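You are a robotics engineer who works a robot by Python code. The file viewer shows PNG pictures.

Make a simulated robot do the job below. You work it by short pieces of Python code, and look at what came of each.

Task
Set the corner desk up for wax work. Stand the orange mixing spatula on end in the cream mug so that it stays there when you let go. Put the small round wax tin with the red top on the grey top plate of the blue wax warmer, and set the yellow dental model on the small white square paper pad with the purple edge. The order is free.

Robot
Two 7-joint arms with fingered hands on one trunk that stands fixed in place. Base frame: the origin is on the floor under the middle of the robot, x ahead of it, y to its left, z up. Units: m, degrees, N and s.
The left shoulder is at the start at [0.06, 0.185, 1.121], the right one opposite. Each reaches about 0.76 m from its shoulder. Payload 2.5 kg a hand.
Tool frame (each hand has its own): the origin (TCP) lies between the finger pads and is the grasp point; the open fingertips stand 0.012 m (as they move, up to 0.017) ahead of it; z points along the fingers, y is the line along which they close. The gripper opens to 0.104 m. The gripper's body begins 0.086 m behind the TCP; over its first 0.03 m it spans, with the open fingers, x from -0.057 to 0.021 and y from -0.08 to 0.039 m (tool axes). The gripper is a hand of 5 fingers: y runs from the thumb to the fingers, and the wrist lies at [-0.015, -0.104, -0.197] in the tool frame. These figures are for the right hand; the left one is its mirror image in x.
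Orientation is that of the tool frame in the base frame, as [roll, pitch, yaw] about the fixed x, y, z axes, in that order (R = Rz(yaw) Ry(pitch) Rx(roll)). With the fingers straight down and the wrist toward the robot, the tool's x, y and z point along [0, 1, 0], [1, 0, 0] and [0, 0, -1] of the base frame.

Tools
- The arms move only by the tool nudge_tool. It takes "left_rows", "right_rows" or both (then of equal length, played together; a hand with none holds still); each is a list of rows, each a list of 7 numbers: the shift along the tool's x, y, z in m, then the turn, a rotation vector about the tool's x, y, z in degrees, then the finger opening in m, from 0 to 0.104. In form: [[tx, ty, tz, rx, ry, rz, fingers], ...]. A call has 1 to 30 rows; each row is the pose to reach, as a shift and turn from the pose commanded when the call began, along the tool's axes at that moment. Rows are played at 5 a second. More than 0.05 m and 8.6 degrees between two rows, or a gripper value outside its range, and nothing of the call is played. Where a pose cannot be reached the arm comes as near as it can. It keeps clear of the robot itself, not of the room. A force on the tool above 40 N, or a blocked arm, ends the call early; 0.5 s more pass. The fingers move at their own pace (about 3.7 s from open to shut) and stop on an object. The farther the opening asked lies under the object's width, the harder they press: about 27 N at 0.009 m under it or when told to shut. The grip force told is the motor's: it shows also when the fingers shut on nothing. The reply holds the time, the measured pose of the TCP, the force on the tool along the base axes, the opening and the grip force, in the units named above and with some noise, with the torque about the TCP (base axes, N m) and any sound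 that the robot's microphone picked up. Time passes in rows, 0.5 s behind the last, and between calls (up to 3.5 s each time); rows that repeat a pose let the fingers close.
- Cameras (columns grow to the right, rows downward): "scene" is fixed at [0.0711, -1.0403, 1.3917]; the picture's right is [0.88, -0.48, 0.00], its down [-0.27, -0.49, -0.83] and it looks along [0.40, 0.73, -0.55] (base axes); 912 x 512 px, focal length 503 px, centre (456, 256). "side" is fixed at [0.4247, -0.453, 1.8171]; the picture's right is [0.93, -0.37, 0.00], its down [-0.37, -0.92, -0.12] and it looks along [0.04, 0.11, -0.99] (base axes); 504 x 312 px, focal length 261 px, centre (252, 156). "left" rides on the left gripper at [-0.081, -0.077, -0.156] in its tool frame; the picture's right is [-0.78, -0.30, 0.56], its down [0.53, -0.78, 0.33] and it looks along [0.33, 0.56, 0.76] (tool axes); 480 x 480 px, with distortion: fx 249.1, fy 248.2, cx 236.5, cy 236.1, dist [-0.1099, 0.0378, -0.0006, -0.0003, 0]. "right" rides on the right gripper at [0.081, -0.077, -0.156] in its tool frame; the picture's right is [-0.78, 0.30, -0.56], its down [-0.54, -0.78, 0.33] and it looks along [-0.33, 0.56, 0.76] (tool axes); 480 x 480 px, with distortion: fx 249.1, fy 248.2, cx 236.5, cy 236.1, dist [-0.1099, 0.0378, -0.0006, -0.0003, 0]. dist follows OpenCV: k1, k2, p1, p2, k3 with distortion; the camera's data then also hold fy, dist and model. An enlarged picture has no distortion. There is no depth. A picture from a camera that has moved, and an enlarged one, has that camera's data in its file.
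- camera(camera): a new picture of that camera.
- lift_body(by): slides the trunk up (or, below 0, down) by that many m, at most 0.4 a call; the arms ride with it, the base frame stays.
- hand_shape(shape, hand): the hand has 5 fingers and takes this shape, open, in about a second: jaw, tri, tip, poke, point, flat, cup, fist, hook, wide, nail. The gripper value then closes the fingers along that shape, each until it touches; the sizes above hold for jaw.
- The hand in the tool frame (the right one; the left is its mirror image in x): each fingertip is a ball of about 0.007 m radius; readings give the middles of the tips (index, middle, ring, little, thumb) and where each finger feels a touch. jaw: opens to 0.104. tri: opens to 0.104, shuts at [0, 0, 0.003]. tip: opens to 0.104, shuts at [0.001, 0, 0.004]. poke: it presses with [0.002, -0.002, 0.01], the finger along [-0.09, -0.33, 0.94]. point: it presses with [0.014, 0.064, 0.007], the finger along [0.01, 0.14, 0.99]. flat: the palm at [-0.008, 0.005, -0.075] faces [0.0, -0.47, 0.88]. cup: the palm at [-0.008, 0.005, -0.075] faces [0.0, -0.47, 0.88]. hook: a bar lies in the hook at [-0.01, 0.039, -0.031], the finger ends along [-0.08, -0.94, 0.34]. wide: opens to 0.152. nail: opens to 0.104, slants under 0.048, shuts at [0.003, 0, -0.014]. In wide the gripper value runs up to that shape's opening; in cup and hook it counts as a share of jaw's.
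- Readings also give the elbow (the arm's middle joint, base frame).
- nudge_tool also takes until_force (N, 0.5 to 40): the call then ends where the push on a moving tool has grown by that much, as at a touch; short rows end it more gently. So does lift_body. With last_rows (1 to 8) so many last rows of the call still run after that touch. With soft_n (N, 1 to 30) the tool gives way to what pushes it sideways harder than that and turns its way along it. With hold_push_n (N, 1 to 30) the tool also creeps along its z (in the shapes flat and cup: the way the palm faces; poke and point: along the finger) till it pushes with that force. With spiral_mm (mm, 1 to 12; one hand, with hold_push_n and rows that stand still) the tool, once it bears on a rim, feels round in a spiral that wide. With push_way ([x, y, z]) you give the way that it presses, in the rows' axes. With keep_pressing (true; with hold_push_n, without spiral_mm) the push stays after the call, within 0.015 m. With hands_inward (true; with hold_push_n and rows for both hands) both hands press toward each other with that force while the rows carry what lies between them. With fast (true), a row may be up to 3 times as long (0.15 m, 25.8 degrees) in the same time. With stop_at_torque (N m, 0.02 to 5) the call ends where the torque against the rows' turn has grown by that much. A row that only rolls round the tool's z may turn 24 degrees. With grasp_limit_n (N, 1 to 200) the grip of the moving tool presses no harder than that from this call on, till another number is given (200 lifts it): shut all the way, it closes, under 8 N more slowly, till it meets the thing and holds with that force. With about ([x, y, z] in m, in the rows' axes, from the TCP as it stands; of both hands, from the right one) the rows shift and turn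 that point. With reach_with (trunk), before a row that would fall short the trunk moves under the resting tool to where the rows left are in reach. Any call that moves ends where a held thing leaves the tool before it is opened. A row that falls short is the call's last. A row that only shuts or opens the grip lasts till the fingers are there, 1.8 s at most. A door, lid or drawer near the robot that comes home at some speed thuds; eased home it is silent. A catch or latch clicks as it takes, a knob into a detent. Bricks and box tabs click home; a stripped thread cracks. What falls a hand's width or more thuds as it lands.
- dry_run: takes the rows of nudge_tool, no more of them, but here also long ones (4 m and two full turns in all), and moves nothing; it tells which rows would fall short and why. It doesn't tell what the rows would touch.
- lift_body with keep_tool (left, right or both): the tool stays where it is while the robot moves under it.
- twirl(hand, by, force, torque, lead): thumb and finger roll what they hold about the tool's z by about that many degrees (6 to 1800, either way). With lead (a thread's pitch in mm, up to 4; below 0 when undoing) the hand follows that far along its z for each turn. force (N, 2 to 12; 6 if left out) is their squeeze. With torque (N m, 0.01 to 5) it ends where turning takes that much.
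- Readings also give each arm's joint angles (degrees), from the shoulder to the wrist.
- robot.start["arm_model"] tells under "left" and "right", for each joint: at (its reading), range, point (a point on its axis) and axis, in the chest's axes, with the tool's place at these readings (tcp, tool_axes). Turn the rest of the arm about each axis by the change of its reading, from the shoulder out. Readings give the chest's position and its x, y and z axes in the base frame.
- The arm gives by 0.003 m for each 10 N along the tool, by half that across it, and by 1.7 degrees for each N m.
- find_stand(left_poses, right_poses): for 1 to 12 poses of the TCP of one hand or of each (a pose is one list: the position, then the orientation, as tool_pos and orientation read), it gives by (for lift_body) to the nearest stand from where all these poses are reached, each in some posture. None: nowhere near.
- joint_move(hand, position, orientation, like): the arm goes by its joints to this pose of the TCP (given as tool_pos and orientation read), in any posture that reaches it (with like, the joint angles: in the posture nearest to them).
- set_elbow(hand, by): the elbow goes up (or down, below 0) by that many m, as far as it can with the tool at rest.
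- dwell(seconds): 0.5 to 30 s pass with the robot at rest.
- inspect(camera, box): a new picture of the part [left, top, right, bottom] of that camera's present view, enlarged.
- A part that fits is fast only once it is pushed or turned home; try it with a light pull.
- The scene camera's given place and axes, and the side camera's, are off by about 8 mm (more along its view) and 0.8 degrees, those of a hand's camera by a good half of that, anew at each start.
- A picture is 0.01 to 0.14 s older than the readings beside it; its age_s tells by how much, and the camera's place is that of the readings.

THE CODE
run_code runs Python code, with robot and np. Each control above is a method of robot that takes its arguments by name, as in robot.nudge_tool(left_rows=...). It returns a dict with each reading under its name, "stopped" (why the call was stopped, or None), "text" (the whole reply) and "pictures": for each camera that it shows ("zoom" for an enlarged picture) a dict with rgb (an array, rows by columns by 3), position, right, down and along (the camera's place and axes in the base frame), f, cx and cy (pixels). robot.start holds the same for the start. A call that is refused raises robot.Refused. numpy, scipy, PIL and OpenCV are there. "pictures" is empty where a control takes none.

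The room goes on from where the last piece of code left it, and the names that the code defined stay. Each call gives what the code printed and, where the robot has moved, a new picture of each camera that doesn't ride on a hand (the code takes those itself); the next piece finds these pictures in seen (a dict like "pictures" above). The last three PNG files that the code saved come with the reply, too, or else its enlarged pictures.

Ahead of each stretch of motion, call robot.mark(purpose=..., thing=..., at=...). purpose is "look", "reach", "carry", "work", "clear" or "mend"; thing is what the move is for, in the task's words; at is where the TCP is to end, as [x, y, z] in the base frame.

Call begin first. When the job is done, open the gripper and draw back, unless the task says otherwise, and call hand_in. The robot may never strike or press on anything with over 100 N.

Request:
begin()

```text
The code runs in /workdir/runs/start0.
time: 0.0
left_tool_pos: [0.4569, -0.0472, 1.161]
left_orientation: [-180.0, 0.0, 90.0]
left_wrist_force: [0.3, 0.0, 0.6]
left_ft_torque: [0.01, 0.0, 0.0]
left_width: 0.1035
left_gripper_force: 0.1
left_shape: jaw
left_fingertips: [[-0.0061, 0.0582, 0.0036], [0.0111, 0.0592, 0.003], [0.0277, 0.0601, 0.0002], [0.0434, 0.0563, -0.0184], [-0.0001, -0.0593, 0.0013]]
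left_joint angles: [105.7, 1.8, -56.7, 79.3, 60.2, -115.2, 64.3]
left_elbow: [0.3167, 0.1781, 1.2042]
right_tool_pos: [0.3336, -0.3514, 1.1249]
right_orientation: [180.0, 0.2, 90.1]
right_wrist_force: [0.5, 0.2, -0.3]
right_ft_torque: [-0.02, 0.01, -0.01]
right_width: 0.104
right_gripper_force: 0.0
right_shape: jaw
right_fingertips: [[0.006, 0.0582, 0.0029], [-0.0112, 0.0591, 0.0042], [-0.028, 0.0583, -0.0007], [-0.0428, 0.0567, -0.0188], [0.0001, -0.0587, 0.0018]]
right_joint angles: [4.6, 89.2, 45.6, 114.9, 95.0, -102.3, 24.8]
right_elbow: [0.0729, -0.4561, 1.1289]
trunk travel left (down, up): [-0.516, 0.424]
chest position: [-0.0004, 0.0001, 1.1219]
chest axes: [[1.0, 0.0002, 0.0], [-0.0002, 1.0, 0.0], [0.0, 0.0, 1.0]]
at 0 s; pictures: scene, side
```

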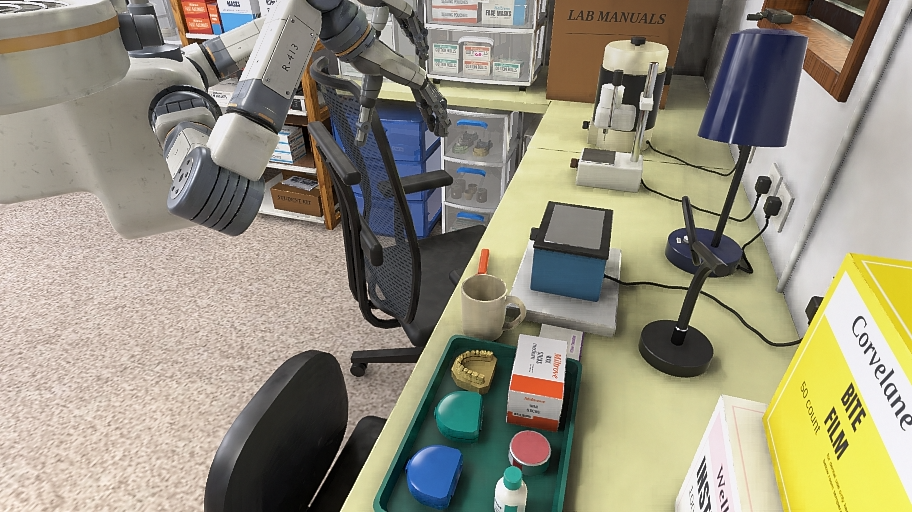

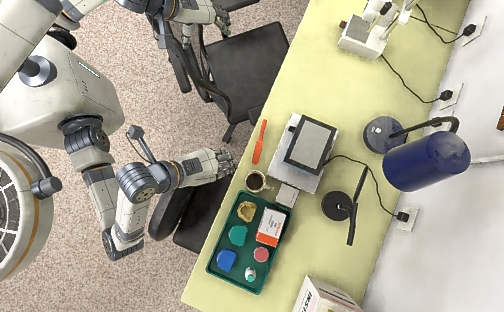

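```python
from PIL import Image
import json
print(robot.start.keys())
for k,v in robot.start['pictures'].items():
    print(k,{a:b for a,b in v.items() if a!='rgb'})
print(robot.start['arm_model'])
def sv(r,name,key='zoom'):
    p=r['pictures'][key]; Image.fromarray(np.asarray(p['rgb']).astype('uint8')).save(name); print(name,np.asarray(p['rgb']).shape,{a:b for a,b in p.items() if a!='rgb'}); return p
z1=sv(robot.inspect(camera='side',box=[200,100,360,300]),'z1.png')
z2=sv(robot.inspect(camera='scene',box=[420,190,660,400]),'z2.png')
z3=sv(robot.inspect(camera='scene',box=[380,310,620,512]),'z3.png')
```

```text
dict_keys(['stopped', 'text', 'time', 'left_tool_pos', 'left_orientation', 'left_wrist_force', 'left_ft_torque', 'left_width', 'left_gripper_force', 'left_shape', 'left_fingertips', 'left_joint angles', 'left_elbow', 'right_tool_pos', 'right_orientation', 'right_wrist_force', 'right_ft_torque', 'right_width', 'right_gripper_force', 'right_shape', 'right_fingertips', 'right_joint angles', 'right_elbow', 'trunk travel left (down, up)', 'chest position', 'chest axes', 'pictures', 'arm_model'])
scene {'position': array([ 0.0711, -1.0403,  1.3917]), 'right': array([ 0.8785, -0.4778,  0.    ]), 'down': array([-0.265 , -0.4873, -0.832 ]), 'along': array([ 0.3975,  0.7309, -0.5547]), 'f': 503.3, 'cx': 456.0, 'cy': 256.0, 'age_s': 0.031}
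right {'position': array([ 0.2563, -0.2703,  1.2783]), 'right': array([ 0.2975, -0.7737,  0.5593]), 'down': array([-0.7766, -0.537 , -0.3296]), 'along': array([ 0.5554, -0.3362, -0.7606]), 'f': 249.1, 'cx': 236.5, 'cy': 236.1, 'fy': 248.2, 'dist': array([-0.1099,  0.0378, -0.0006, -0.0003,  0.    ]), 'model': 'radial', 'age_s': 0.03}
left {'position': array([ 0.38  , -0.1278,  1.3156]), 'right': array([-0.2954, -0.776 , -0.5573]), 'down': array([-0.7766,  0.5348, -0.3329]), 'along': array([ 0.5564,  0.3345, -0.7607]), 'f': 249.1, 'cx': 236.5, 'cy': 236.1, 'fy': 248.2, 'dist': array([-0.1099,  0.0378, -0.0006, -0.0003,  0.    ]), 'model': 'radial', 'age_s': 0.022}
side {'position': array([ 0.4247, -0.453 ,  1.8171]), 'right': array([ 0.9289, -0.3704,  0.    ]), 'down': array([-0.3679, -0.9225, -0.1169]), 'along': array([ 0.0433,  0.1086, -0.9931]), 'f': 261.4, 'cx': 252.0, 'cy': 156.0, 'age_s': 0.052}
{'left': {'at': [105.68, 1.83, -56.74, 79.31, 60.18, -115.17, 64.27], 'range': [[-66.0, 170.0], [-23.0, 147.0], [-147.0, 147.0], [2.0, 144.0], [-164.0, 164.0], [-115.0, 115.0], [-172.0, 172.0]], 'point': [[0.06, 0.1262, 0.0], [0.06, 0.185, 0.0], [0.1379, 0.1876, 0.0219], [0.3174, 0.1769, 0.0836], [0.3416, 0.1128, 0.1349], [0.3519, -0.0314, 0.2367], [0.385, -0.0314, 0.1928]], 'axis': [[0.0, -1.0, 0.0], [-0.2702, 0.0, 0.9628], [-0.9623, -0.0319, -0.2701], [0.2428, -0.5482, -0.8004], [-0.0582, 0.8153, -0.576], [-0.7194, -0.4343, -0.5421], [-0.6017, -0.0002, 0.7987]], 'slides': [False, False, False, False, False, False, False], 'tcp': [0.4563, -0.0463, 0.0395], 'tool_axes': [[-0.0002, 1.0, 0.0001], [1.0, 0.0002, -0.0001], [-0.0001, 0.0001, -1.0]]}, 'right': {'at': [4.63, 89.24, 45.58, 114.88, 95.02, -102.28, 24.77], 'range': [[-66.0, 170.0], [-23.0, 147.0], [-147.0, 147.0], [2.0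, 144.0], [-164.0, 164.0], [-115.0, 115.0], [-172.0, 172.0]], 'point': [[0.06, -0.1262, 0.0], [0.06, -0.185, 0.0], [0.0601, -0.266, -0.0011], [0.0731, -0.4552, 0.0118], [0.1268, -0.4391, 0.0765], [0.2293, -0.3663, 0.2007], [0.2624, -0.3663, 0.1567]], 'axis': [[0.0, -1.0, 0.0], [-0.9967, 0.0, -0.0807], [0.0011, -0.9999, -0.0133], [-0.7683, -0.0093, 0.64], [0.5802, 0.412, 0.7026], [0.3364, -0.9068, 0.254], [0.6014, -0.0007, -0.7989]], 'slides': [False, False, False, False, False, False, False], 'tcp': [0.3337, -0.3515, 0.0033], 'tool_axes': [[-0.0019, 1.0, -0.0023], [1.0, 0.0019, -0.0005], [-0.0005, -0.0023, -1.0]]}}
z1.png (312, 504, 3) {'position': array([ 0.4247, -0.453 ,  1.8171]), 'right': array([ 0.9289, -0.3704,  0.    ]), 'down': array([-0.3679, -0.9225, -0.1169]), 'along': array([ 0.0433,  0.1086, -0.9931]), 'f': 407.8, 'cx': 208.3, 'cy': 87.4, 'age_s': 0.052}
z2.png (512, 912, 3) {'position': array([ 0.0711, -1.0403,  1.3917]), 'right': array([ 0.8785, -0.4778,  0.    ]), 'down': array([-0.265 , -0.4873, -0.832 ]), 'along': array([ 0.3975,  0.7309, -0.5547]), 'f': 1227.0, 'cx': 251.2, 'cy': 160.9, 'age_s': 0.031}
z3.png (512, 912, 3) {'position': array([ 0.0711, -1.0403,  1.3917]), 'right': array([ 0.8785, -0.4778,  0.    ]), 'down': array([-0.265 , -0.4873, -0.832 ]), 'along': array([ 0.3975,  0.7309, -0.5547]), 'f': 1275.6, 'cx': 344.5, 'cy': -136.9, 'age_s': 0.031}
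at 0 s; pictures: z1.png, z2.png, z3.png
```

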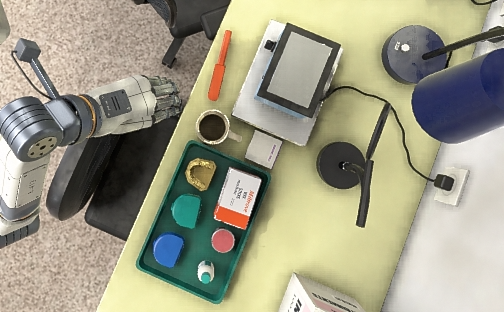

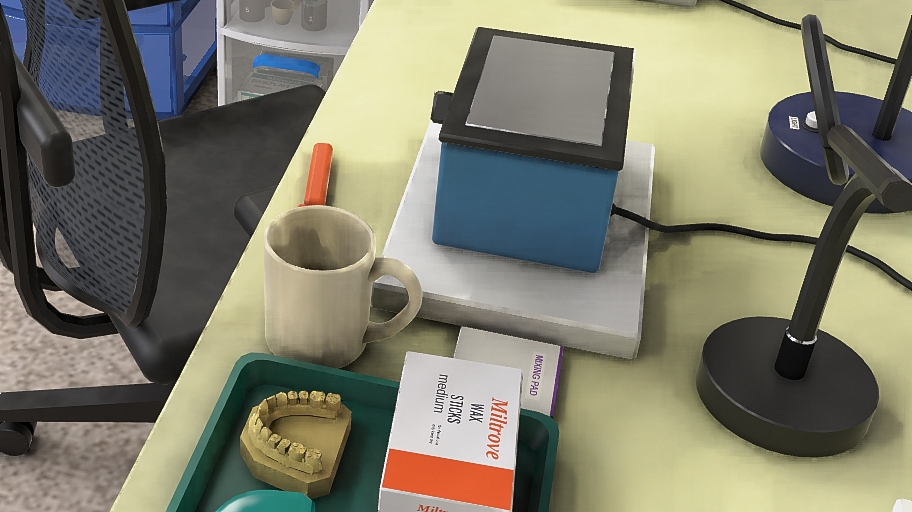

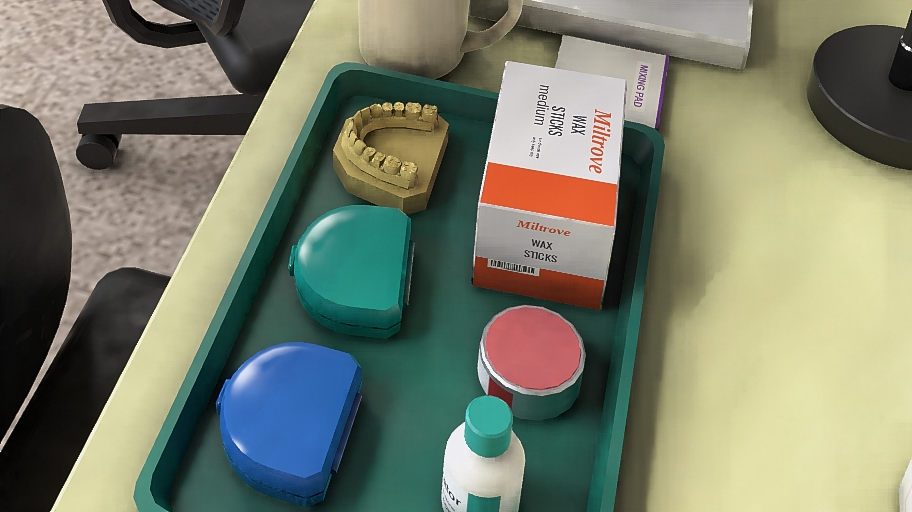

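```python
z4=sv(robot.inspect(camera='side',box=[230,110,340,200]),'z4.png')
z5=sv(robot.inspect(camera='side',box=[215,180,315,290]),'z5.png')
r=robot.camera(camera='right'); pr0=sv(r,'r0.png','right')
def up(name,k=2):
    im=Image.open(name); im.resize((im.width*k,im.height*k),Image.LANCZOS).save(name)
up('z4.png');up('z5.png');up('r0.png')
```

```text
z4.png (312, 504, 3) {'position': array([ 0.4247, -0.453 ,  1.8171]), 'right': array([ 0.9289, -0.3704,  0.    ]), 'down': array([-0.3679, -0.9225, -0.1169]), 'along': array([ 0.0433,  0.1086, -0.9931]), 'f': 906.3, 'cx': 137.6, 'cy': 159.5, 'age_s': 0.052}
z5.png (312, 504, 3) {'position': array([ 0.4247, -0.453 ,  1.8171]), 'right': array([ 0.9289, -0.3704,  0.    ]), 'down': array([-0.3679, -0.9225, -0.1169]), 'along': array([ 0.0433,  0.1086, -0.9931]), 'f': 741.5, 'cx': 215.1, 'cy': -68.1, 'age_s': 0.052}
r0.png (480, 480, 3) {'position': array([ 0.2563, -0.2703,  1.2783]), 'right': array([ 0.2975, -0.7737,  0.5593]), 'down': array([-0.7766, -0.537 , -0.3296]), 'along': array([ 0.5554, -0.3362, -0.7606]), 'f': 249.1, 'cx': 236.5, 'cy': 236.1, 'fy': 248.2, 'dist': array([-0.1099,  0.0378, -0.0006, -0.0003,  0.    ]), 'model': 'radial', 'age_s': 0.03}
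at 0 s; pictures: z4.png, z5.png, r0.png
```

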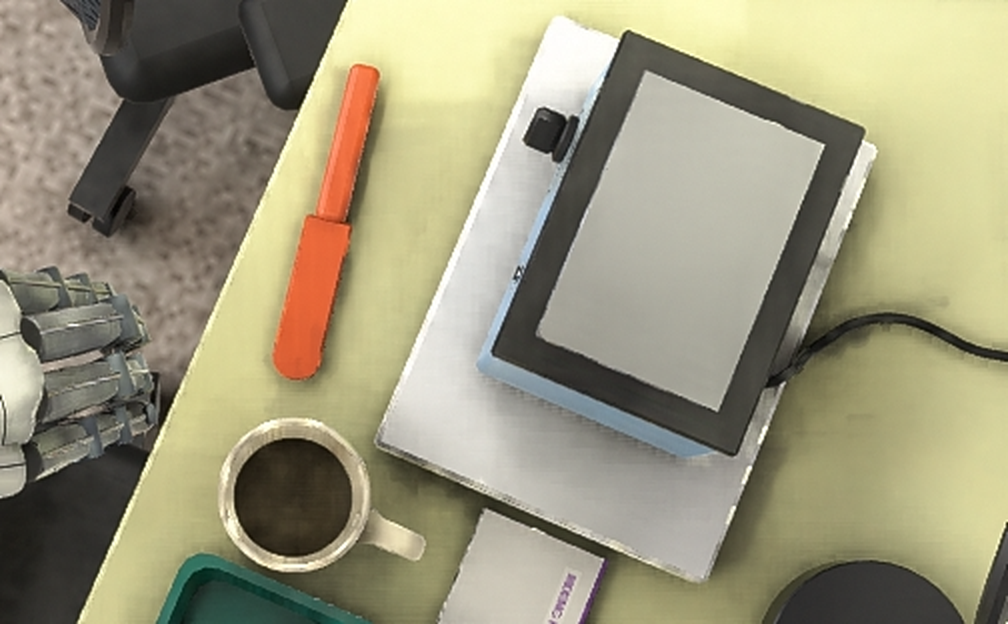

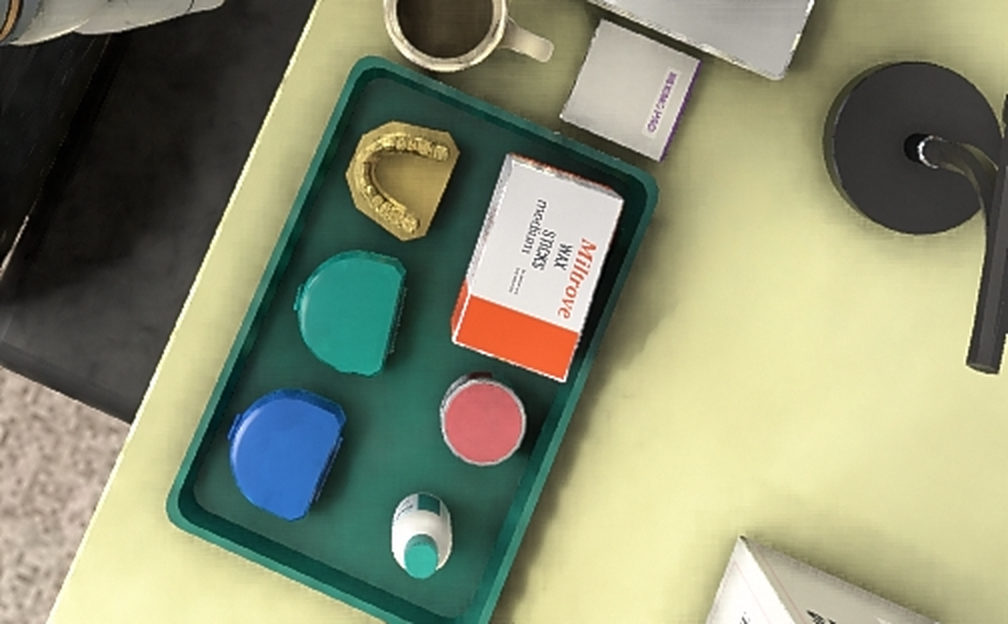

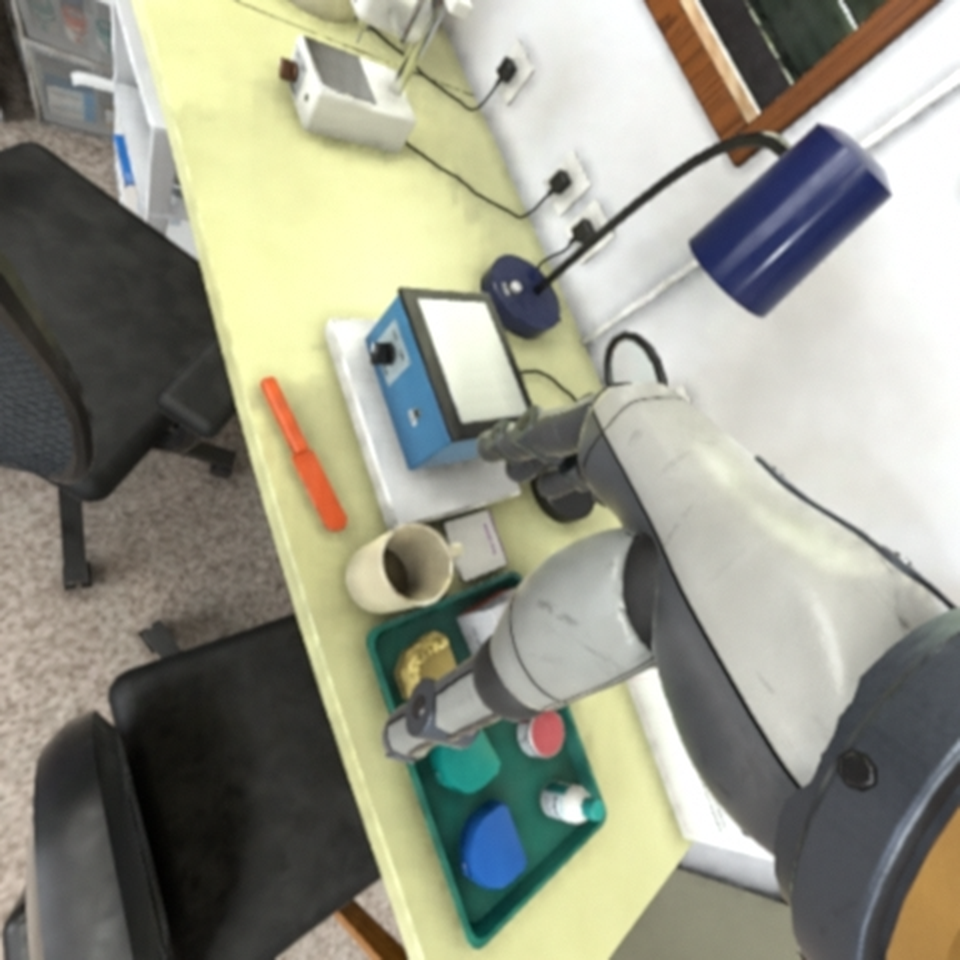

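```python
z6=sv(robot.inspect(camera='right',box=[110,130,290,310]),'z6.png');up('z6.png')
z7=sv(robot.inspect(camera='right',box=[140,270,340,470]),'z7.png');up('z7.png')
r=robot.camera(camera='left'); pl0=sv(r,'l0.png','left');up('l0.png')
```

```text
z6.png (480, 480, 3) {'position': array([ 0.2563, -0.2703,  1.2783]), 'right': array([ 0.2975, -0.7737,  0.5593]), 'down': array([-0.7766, -0.537 , -0.3296]), 'along': array([ 0.5554, -0.3362, -0.7606]), 'f': 635.6, 'cx': 338.6, 'cy': 283.6, 'age_s': 0.03}
z7.png (480, 480, 3) {'position': array([ 0.2563, -0.2703,  1.2783]), 'right': array([ 0.2975, -0.7737,  0.5593]), 'down': array([-0.7766, -0.537 , -0.3296]), 'along': array([ 0.5554, -0.3362, -0.7606]), 'f': 540.6, 'cx': 231.3, 'cy': -74.2, 'age_s': 0.03}
l0.png (480, 480, 3) {'position': array([ 0.38  , -0.1278,  1.3156]), 'right': array([-0.2954, -0.776 , -0.5573]), 'down': array([-0.7766,  0.5348, -0.3329]), 'along': array([ 0.5564,  0.3345, -0.7607]), 'f': 249.1, 'cx': 236.5, 'cy': 236.1, 'fy': 248.2, 'dist': array([-0.1099,  0.0378, -0.0006, -0.0003,  0.    ]), 'model': 'radial', 'age_s': 0.022}
at 0 s; pictures: z6.png, z7.png, l0.png
```

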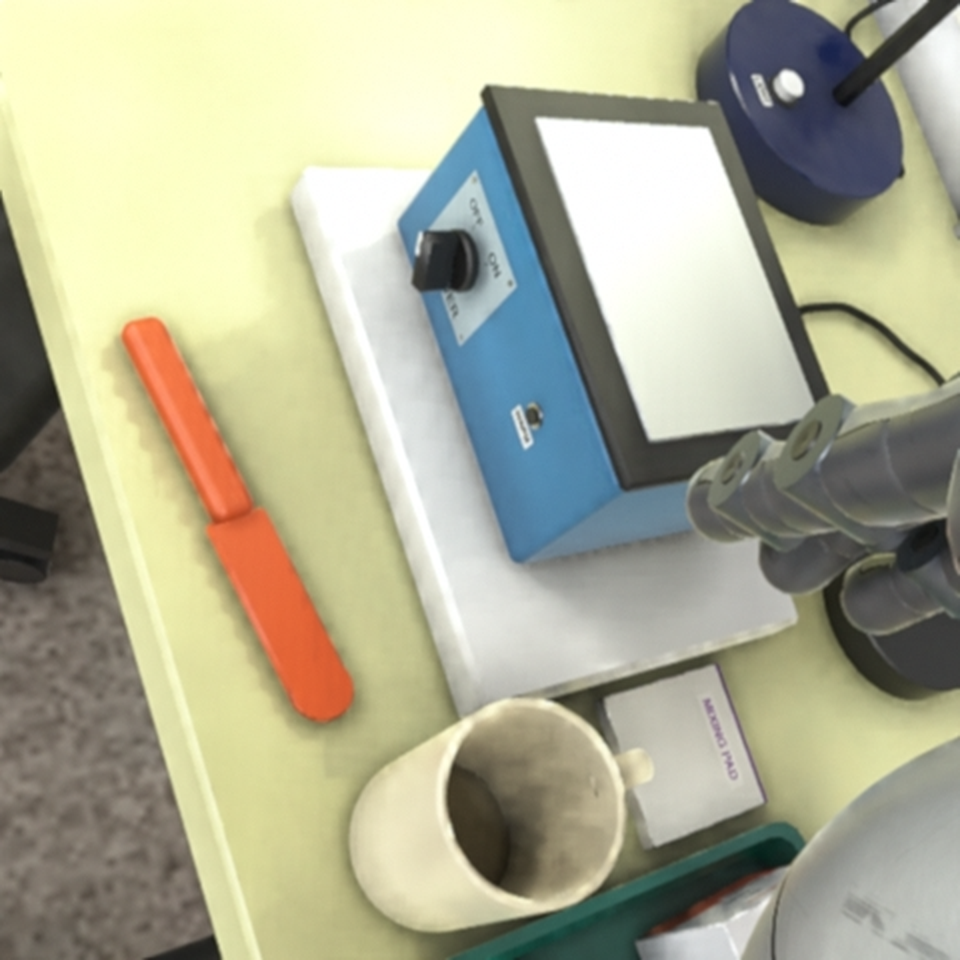

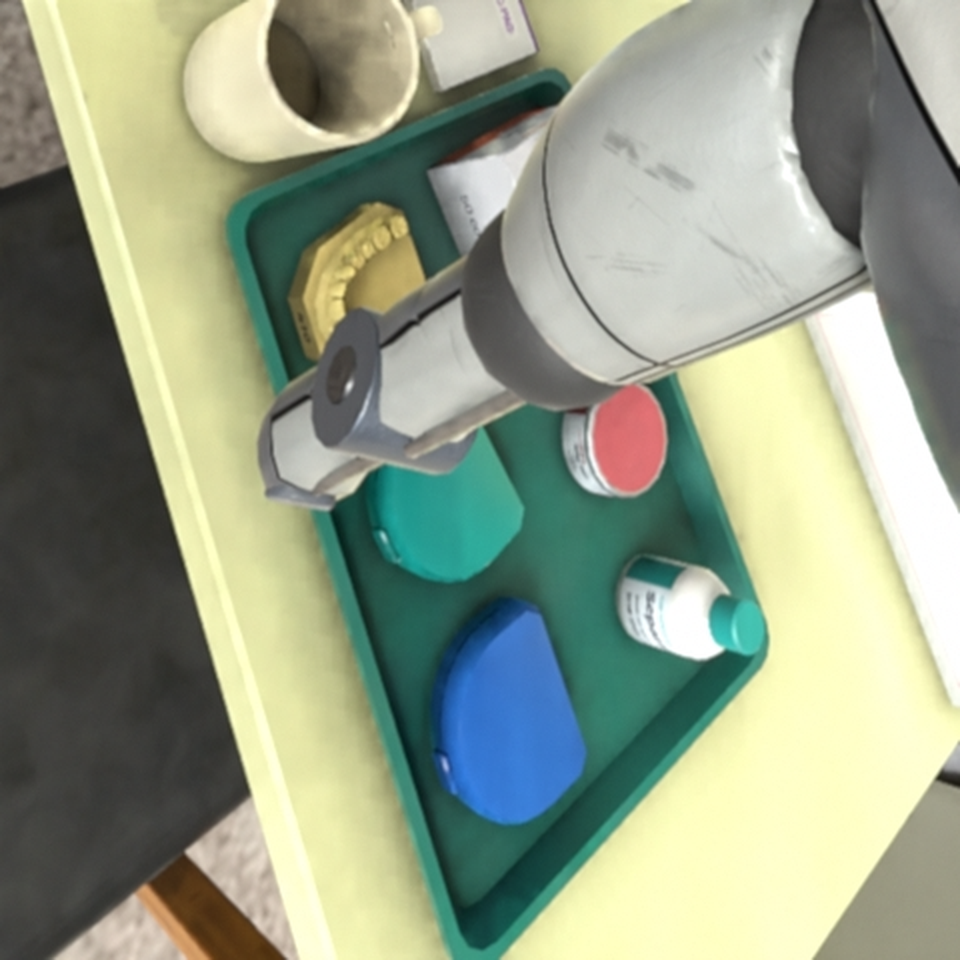

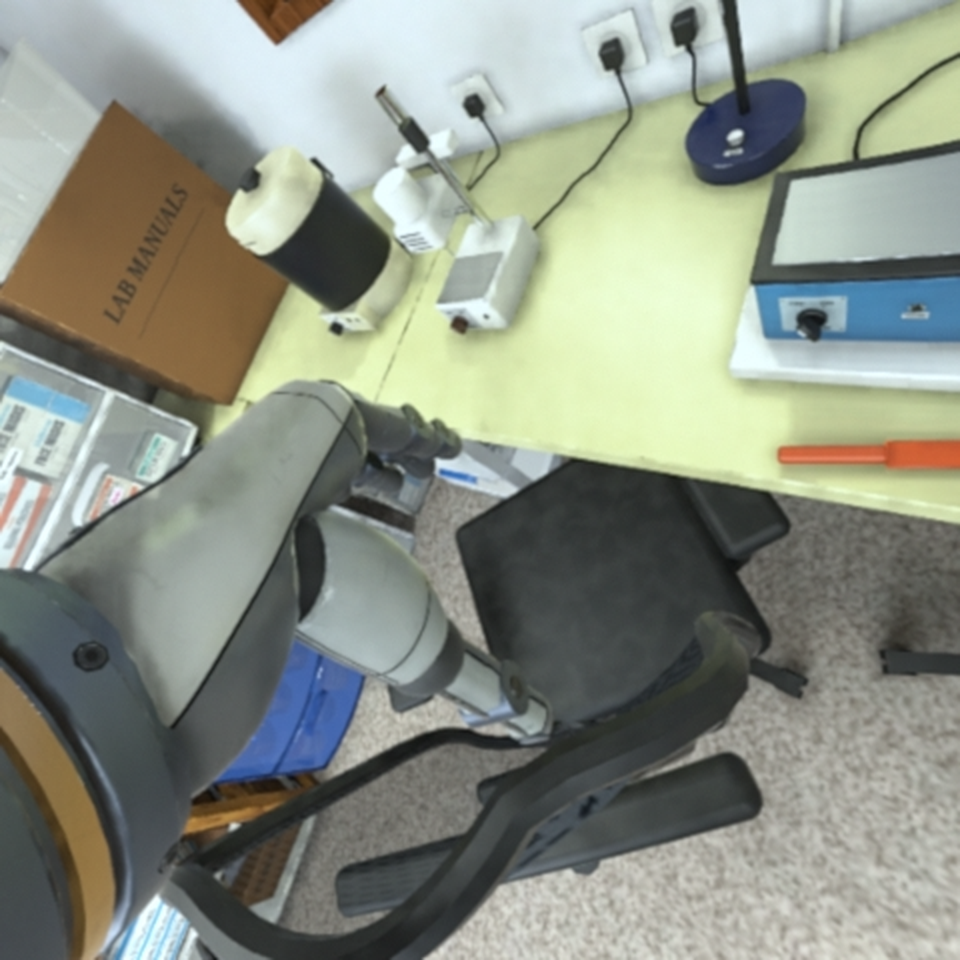

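```python
import cv2
from scipy.spatial.transform import Rotation as Rot
from scipy.optimize import least_squares
def camR(p): return np.array([p['right'],p['down'],p['along']],float).T
def nrm(p,uv,k=1):
    u=(uv[0]+0.5)/k-0.5; v=(uv[1]+0.5)/k-0.5
    if 'dist' in p and p.get('dist') is not None:
        K=np.array([[p['f'],0,p['cx']],[0,p['fy'],p['cy']],[0,0,1]])
        return cv2.undistortPoints(np.array([[[u,v]]],float),K,np.array(p['dist'],float)).ravel()
    return np.array([(u-p['cx'])/p['f'],(v-p['cy'])/p['f']])
pics={'z4':(z4,2,'side'),'z5':(z5,2,'side'),'z2':(z2,1,'scene'),'z3':(z3,1,'scene'),'z6':(z6,2,'right'),'z7':(z7,2,'right'),'l0':(pl0,2,'left'),'r0':(pr0,2,'right'),
      'scene':(robot.start['pictures']['scene'],1,'scene'),'side':(robot.start['pictures']['side'],1,'side')}
obs={
'plateNW':{'z4':(645,70),'z2':(491,36),'z6':(536,118),'l0':(771,264)},
'plateNE':{'z4':(825,146),'z2':(613,52),'z6':(709,126),'l0':(790,180)},
'plateSE':{'z4':(717,411),'z2':(602,145)},
'plateSW':{'z4':(537,335),'z2':(466,124),'z6':(648,440)},
'padNW':{'z5':(601,20),'z6':(604,698),'z2':(461,327)},
'padNE':{'z5':(701,60),'z6':(718,664),'z2':(563,346)},
'padSE':{'z5':(662,160),'z6':(766,801)},
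'padSW':{'z5':(562,118),'z6':(652,846)},
'spEnd':{'z4':(366,66),'z6':(141,321),'z2':(323,144),'l0':(779,456)},
'spMid':{'z4':(330,220),'z6':(235,517),'l0':(887,455)},
'spTip':{'z4':(295,380),'z6':(334,719)},
'tin':{'z5':(483,422),'z3':(531,347),'z7':(629,438)},
'cap':{'z5':(421,558),'z3':(488,415),'z7':(744,627)},
'boxNW':{'z5':(511,155),'z3':(505,62),'z7':(428,171)},
'boxNE':{'z5':(623,198),'z3':(626,80)},
'boxSE':{'z5':(565,381),'z3':(615,227)},
'boxSW':{'z5':(453,343),'z3':(478,203)},
'mug':{'z4':(294,494),'z2':(320,238),'z6':(532,806)},
'slabNW':{'z4':(556,15),'z6':(305,168),'l0':(731,366)},
'slabSE':{'z4':(708,580),'z2':(640,338),'z6':(796,618)},
'lampbtn':{'z2':(813,117),'z6':(790,85),'l0':(736,135)},
}
cams=['side','scene','right','left']
sig={'side':(0.008,0.8),'scene':(0.008,0.8),'right':(0.004,0.45),'left':(0.004,0.45)}
corr={c:np.zeros(6) for c in cams}
def pose(p,c,cr=None):
    d=(cr or corr)[c]; R=camR(p)
    return np.array(p['position'])+R@d[:3], R@Rot.from_rotvec(d[3:]).as_matrix()
def ray(name,uv,cr=None):
    p,k,c=pics[name]; o,R=pose(p,c,cr); n=nrm(p,uv,k); d=R@np.array([n[0],n[1],1]); return o,d/np.linalg.norm(d)
def tri(ob,cr=None):
    A=np.zeros((3,3));b=np.zeros(3);rs=[]
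    for n,uv in ob.items():
        o,d=ray(n,uv,cr); M=np.eye(3)-np.outer(d,d);A+=M;b+=M@o;rs.append((o,M))
    X=np.linalg.solve(A,b); return X,[M@(X-o) for o,M in rs]
def onz(name,uv,z):
    o,d=ray(name,uv); return o+d*(z-o[2])/d[2]
for k,ob in obs.items():
    X,e=tri(ob); print(k,X.round(4),[round(np.linalg.norm(x)*1000,1) for x in e])
def ba():
    def f(x):
        cr={c:x[6*i:6*i+6] for i,c in enumerate(cams)}; r=[]
        for ob in obs.values():
            X,e=tri(ob,cr); r+=list(np.concatenate(e)/0.001)
        for c in cams:
            r+=list(cr[c][:3]/(sig[c][0]/1.5))+list(np.degrees(cr[c][3:])/(sig[c][1]/1.5))
        return np.array(r)
    s=least_squares(f,np.zeros(24),x_scale=0.01)
    for i,c in enumerate(cams): corr[c]=s.x[6*i:6*i+6]; print(c,corr[c][:3].round(4),np.degrees(corr[c][3:]).round(2))
ba()
P={}
for k,ob in obs.items():
    X,e=tri(ob); P[k]=X; print(k,X.round(4),[round(np.linalg.norm(x)*1000,1) for x in e])
```

```text
plateNW [ 0.6997 -0.3034  0.887 ] [np.float64(6.0), np.float64(8.9), np.float64(1.3), np.float64(2.2)]
plateNE [ 0.7728 -0.3754  0.8864] [np.float64(7.0), np.float64(9.6), np.float64(0.6), np.float64(2.5)]
plateSE [ 0.6636 -0.4841  0.8909] [np.float64(7.9), np.float64(7.9)]
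plateSW [ 0.592  -0.4114  0.8878] [np.float64(5.3), np.float64(9.0), np.float64(4.2)]
padNW [ 0.546  -0.4881  0.7616] [np.float64(5.2), np.float64(2.9), np.float64(7.8)]
padNE [ 0.6008 -0.5415  0.761 ] [np.float64(5.8), np.float64(3.0), np.float64(8.1)]
padSE [ 0.5431 -0.5918  0.7623] [np.float64(1.1), np.float64(1.1)]
padSW [ 0.4896 -0.5389  0.7601] [np.float64(0.5), np.float64(0.5)]
spEnd [ 0.5813 -0.2188  0.7629] [np.float64(5.0), np.float64(3.8), np.float64(12.2), np.float64(3.7)]
spMid [ 0.5232 -0.2948  0.7597] [np.float64(0.8), np.float64(1.1), np.float64(1.6)]
spTip [ 0.4678 -0.3749  0.7538] [np.float64(0.9), np.float64(0.9)]
tin [ 0.3642 -0.7054  0.7818] [np.float64(2.2), np.float64(5.0), np.float64(3.0)]
cap [ 0.2993 -0.7546  0.8329] [np.float64(1.4), np.float64(4.8), np.float64(3.4)]
boxNW [ 0.4469 -0.5379  0.8059] [np.float64(7.0), np.float64(19.7), np.float64(21.1)]
boxNE [ 0.5077 -0.599   0.829 ] [np.float64(5.6), np.float64(5.6)]
boxSE [ 0.4273 -0.6907  0.8307] [np.float64(4.2), np.float64(4.2)]
boxSW [ 0.3693 -0.6413  0.8325] [np.float64(4.0), np.float64(4.0)]
mug [ 0.4442 -0.4399  0.8507] [np.float64(3.7), np.float64(9.3), np.float64(6.2)]
slabNW [ 0.6888 -0.2345  0.7818] [np.float64(1.0), np.float64(1.2), np.float64(1.3)]
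slabSE [ 0.6473 -0.5724  0.7728] [np.float64(4.6), np.float64(7.2), np.float64(3.2)]
lampbtn [ 0.9861 -0.4385  0.792 ] [np.float64(5.3), np.float64(1.9), np.float64(3.9)]
side [-0.0029 -0.0053  0.0096] [-0.29 -0.12  0.05]
scene [-0.0059  0.0057  0.0082] [ 0.66 -0.8  -0.76]
right [ 0.003  -0.0039  0.0005] [-0.18  0.03 -0.15]
left [ 0.0021  0.0003 -0.0042] [0.16 0.28 0.03]
plateNW [ 0.6818 -0.302   0.9043] [np.float64(0.7), np.float64(2.1), np.float64(1.8), np.float64(0.9)]
plateNE [ 0.7525 -0.3715  0.9039] [np.float64(0.8), np.float64(0.2), np.float64(1.0), np.float64(0.9)]
plateSE [ 0.6494 -0.4758  0.9006] [np.float64(1.1), np.float64(1.1)]
plateSW [ 0.5792 -0.4066  0.9013] [np.float64(0.3), np.float64(0.8), np.float64(0.6)]
padNW [ 0.5354 -0.4822  0.7771] [np.float64(1.1), np.float64(2.5), np.float64(1.7)]
padNE [ 0.5887 -0.534   0.7772] [np.float64(1.7), np.float64(1.9), np.float64(1.2)]
padSE [ 0.5363 -0.5846  0.7806] [np.float64(0.0), np.float64(0.0)]
padSW [ 0.4842 -0.533   0.779 ] [np.float64(0.4), np.float64(0.4)]
spEnd [ 0.5679 -0.2207  0.7823] [np.float64(0.8), np.float64(1.2), np.float64(1.0), np.float64(0.3)]
spMid [ 0.5159 -0.2958  0.779 ] [np.float64(0.4), np.float64(0.5), np.float64(0.5)]
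spTip [ 0.4626 -0.3736  0.7745] [np.float64(0.2), np.float64(0.2)]
tin [ 0.3596 -0.6974  0.7929] [np.float64(1.2), np.float64(2.2), np.float64(2.9)]
cap [ 0.2962 -0.7468  0.8418] [np.float64(1.2), np.float64(1.9), np.float64(2.5)]
boxNW [ 0.4397 -0.5316  0.8177] [np.float64(8.2), np.float64(11.1), np.float64(14.7)]
boxNE [ 0.4978 -0.59    0.8366] [np.float64(0.2), np.float64(0.2)]
boxSE [ 0.4196 -0.6813  0.8369] [np.float64(0.1), np.float64(0.1)]
boxSW [ 0.3622 -0.6331  0.8374] [np.float64(0.3), np.float64(0.3)]
mug [ 0.4365 -0.4354  0.8618] [np.float64(1.0), np.float64(0.8), np.float64(1.0)]
slabNW [ 0.677  -0.2375  0.7991] [np.float64(1.3), np.float64(0.9), np.float64(1.2)]
slabSE [ 0.6339 -0.5637  0.7893] [np.float64(0.4), np.float64(1.0), np.float64(1.0)]
lampbtn [ 0.9498 -0.4306  0.8178] [np.float64(0.6), np.float64(0.5), np.float64(0.4)]
at 0 s; pictures: none, as the robot has not moved
```

```python
del obs['boxNW']
ba()
for k,ob in obs.items():
    X,e=tri(ob); P[k]=X; print(k,X.round(4),[round(float(np.linalg.norm(x))*1000,1) for x in e])
def zoom(name,cam,box,k=1):
    r=robot.inspect(camera=cam,box=box); p=r['pictures']['zoom']
    im=Image.fromarray(np.asarray(p['rgb']).astype('uint8')); im=im.resize((im.width*k,im.height*k),Image.LANCZOS); im.save(name+'.png'); pics[name]=(p,k,cam); return p
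zoom('a1','scene',[440,335,520,405])
zoom('a2','side',[225,190,285,235],2)
zoom('a3','right',[180,305,250,375],2)
```

```text
side [-0.0013 -0.0016  0.0007] [-0.15  0.06  0.02]
scene [-0.0018  0.004  -0.0004] [ 0.06 -0.72 -0.63]
right [ 0.0001 -0.0024  0.0012] [-0.18  0.02 -0.08]
left [ 0.0007  0.0005 -0.002 ] [0.09 0.02 0.16]
plateNW [ 0.6917 -0.3022  0.8918] [0.4, 1.6, 1.2, 0.8]
plateNE [ 0.7639 -0.3733  0.8916] [1.0, 0.1, 0.9, 0.9]
plateSE [ 0.6574 -0.4805  0.891 ] [1.1, 1.1]
plateSW [ 0.5862 -0.4092  0.8901] [0.4, 0.4, 0.6]
padNW [ 0.5414 -0.4862  0.7637] [0.7, 1.0, 0.4]
padNE [ 0.5958 -0.5391  0.7638] [0.9, 0.4, 0.6]
padSE [ 0.5429 -0.5923  0.763 ] [0.3, 0.3]
padSW [ 0.4895 -0.5393  0.761 ] [0.3, 0.3]
spEnd [ 0.5755 -0.2186  0.7661] [0.3, 0.3, 0.3, 0.7]
spMid [ 0.522  -0.2956  0.7615] [0.3, 0.2, 0.4]
spTip [ 0.4676 -0.3755  0.7554] [0.1, 0.1]
tin [ 0.3617 -0.7047  0.782 ] [0.2, 0.6, 0.4]
cap [ 0.2972 -0.7545  0.8326] [0.5, 0.3, 0.3]
boxNE [ 0.5028 -0.5966  0.828 ] [0.3, 0.3]
boxSE [ 0.4232 -0.6891  0.8296] [0.1, 0.1]
boxSW [ 0.3649 -0.6401  0.8302] [0.3, 0.3]
mug [ 0.4402 -0.4384  0.8509] [0.5, 0.9, 1.4]
slabNW [ 0.6873 -0.2358  0.7831] [1.0, 1.1, 1.3]
slabSE [ 0.6419 -0.5695  0.7762] [0.6, 0.4, 0.5]
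lampbtn [ 0.9662 -0.4335  0.8028] [0.1, 0.3, 0.2]
at 0 s; pictures: a1.png, a2.png, a3.png
```

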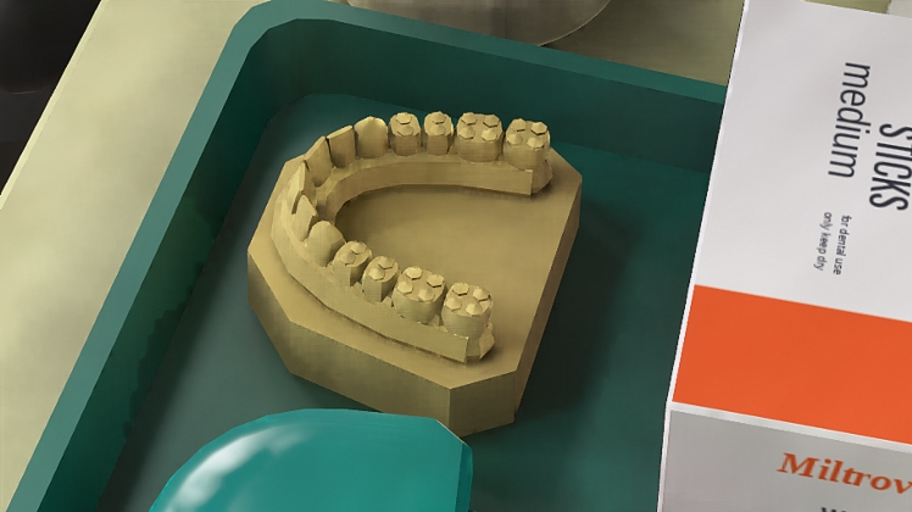

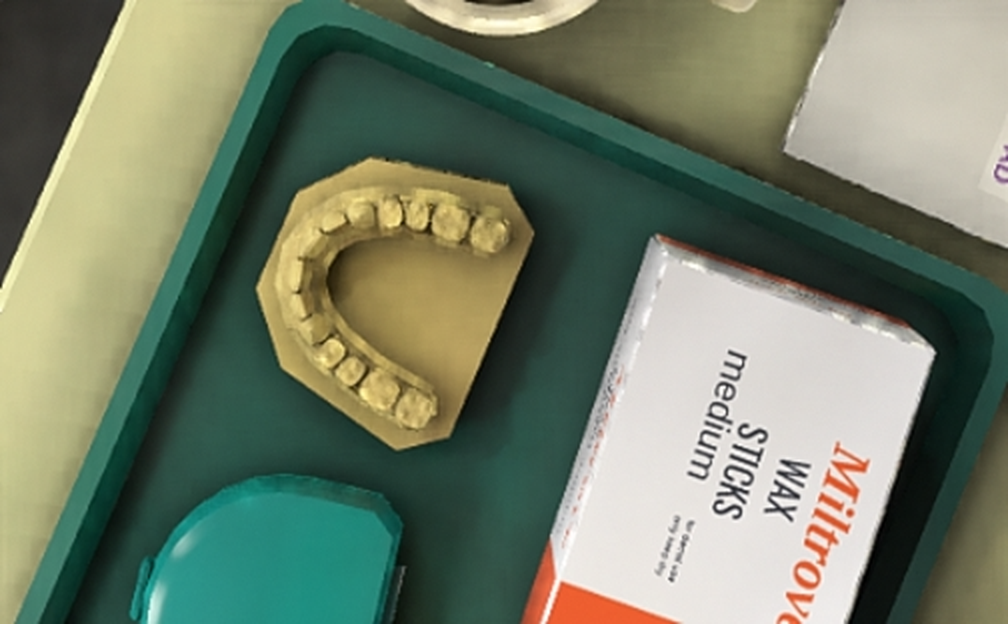

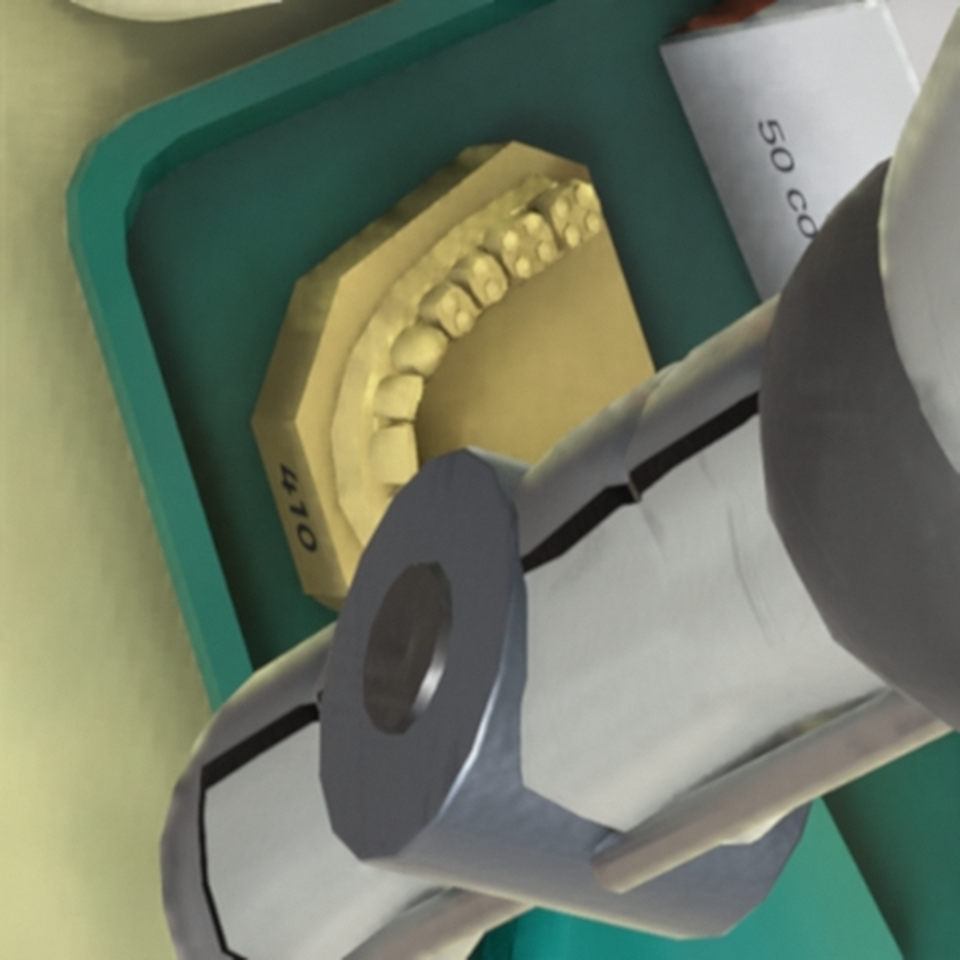

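```python
obs.update({
'mBackN':{'a1':(582,175),'a2':(535,232),'a3':(586,167)},
'mBackS':{'a1':(517,371),'a2':(450,437)},
'mSideS':{'a1':(450,388),'a2':(397,451)},
'mSideN':{'a2':(508,185),'a3':(513,141)},
'mMidS':{'a1':(289,320),'a2':(279,372)},
'mMidN':{'a2':(372,158),'a3':(336,279)},
'mFrontS':{'a1':(248,247),'a2':(257,289)},
'mFrontN':{'a1':(286,161),'a2':(298,191),'a3':(295,421)},
'molN':{'a1':(528,131),'a2':(490,235),'a3':(581,212)},
'molS':{'a1':(469,298),'a2':(415,408)},
})
ba()
for k,ob in obs.items():
    X,e=tri(ob); P[k]=X; print(k,X.round(4),[round(float(np.linalg.norm(x))*1000,1) for x in e])
zoom('b1','scene',[480,410,590,512])
zoom('b2','side',[230,235,290,290],2)
zoom('b3','right',[240,340,320,425],2)
```

```text
side [-0.0009 -0.0016  0.0003] [-0.17  0.03  0.02]
scene [-0.0017  0.0047  0.0003] [ 0.1  -0.71 -0.66]
right [ 0.0001 -0.0024  0.001 ] [-0.19  0.04 -0.09]
left [ 0.0008  0.0005 -0.0021] [0.1  0.04 0.16]
plateNW [ 0.6916 -0.3024  0.8919] [0.4, 1.6, 1.2, 0.8]
plateNE [ 0.7637 -0.3735  0.8918] [1.0, 0.1, 0.9, 0.9]
plateSE [ 0.6572 -0.4807  0.8912] [1.1, 1.1]
plateSW [ 0.5861 -0.4094  0.8902] [0.4, 0.4, 0.5]
padNW [ 0.5412 -0.4864  0.764 ] [0.7, 1.0, 0.4]
padNE [ 0.5956 -0.5393  0.7642] [0.9, 0.4, 0.6]
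padSE [ 0.5427 -0.5924  0.7634] [0.2, 0.2]
padSW [ 0.4893 -0.5395  0.7614] [0.3, 0.3]
spEnd [ 0.5754 -0.2188  0.7663] [0.2, 0.3, 0.4, 0.7]
spMid [ 0.5218 -0.2958  0.7619] [0.3, 0.1, 0.4]
spTip [ 0.4673 -0.3757  0.7559] [0.1, 0.1]
tin [ 0.3615 -0.7049  0.7824] [0.2, 0.4, 0.4]
cap [ 0.2971 -0.7547  0.833 ] [0.5, 0.3, 0.4]
boxNE [ 0.5026 -0.5969  0.8283] [0.3, 0.3]
boxSE [ 0.423  -0.6893  0.83  ] [0.1, 0.1]
boxSW [ 0.3648 -0.6404  0.8305] [0.2, 0.2]
mug [ 0.4401 -0.4386  0.851 ] [0.4, 1.0, 1.4]
slabNW [ 0.687  -0.236   0.7834] [1.0, 1.1, 1.3]
slabSE [ 0.6417 -0.5697  0.7766] [0.6, 0.4, 0.5]
lampbtn [ 0.9657 -0.4337  0.8032] [0.1, 0.3, 0.2]
mBackN [ 0.4138 -0.5339  0.7747] [0.1, 0.2, 0.1]
mBackS [ 0.3706 -0.5776  0.7747] [0.1, 0.1]
mSideS [ 0.3552 -0.5755  0.7752] [0.2, 0.2]
mSideN [ 0.4118 -0.5188  0.7748] [0.0, 0.0]
mMidS [ 0.3327 -0.543   0.7762] [0.1, 0.1]
mMidN [ 0.3786 -0.4976  0.7725] [0.1, 0.1]
mFrontS [ 0.3351 -0.5193  0.7757] [0.2, 0.2]
mFrontN [ 0.3556 -0.4985  0.7748] [0.2, 0.4, 0.3]
molN [ 0.4021 -0.5285  0.7892] [0.2, 0.3, 0.2]
molS [ 0.3652 -0.5651  0.788 ] [0.0, 0.0]
at 0 s; pictures: b1.png, b2.png, b3.png
```

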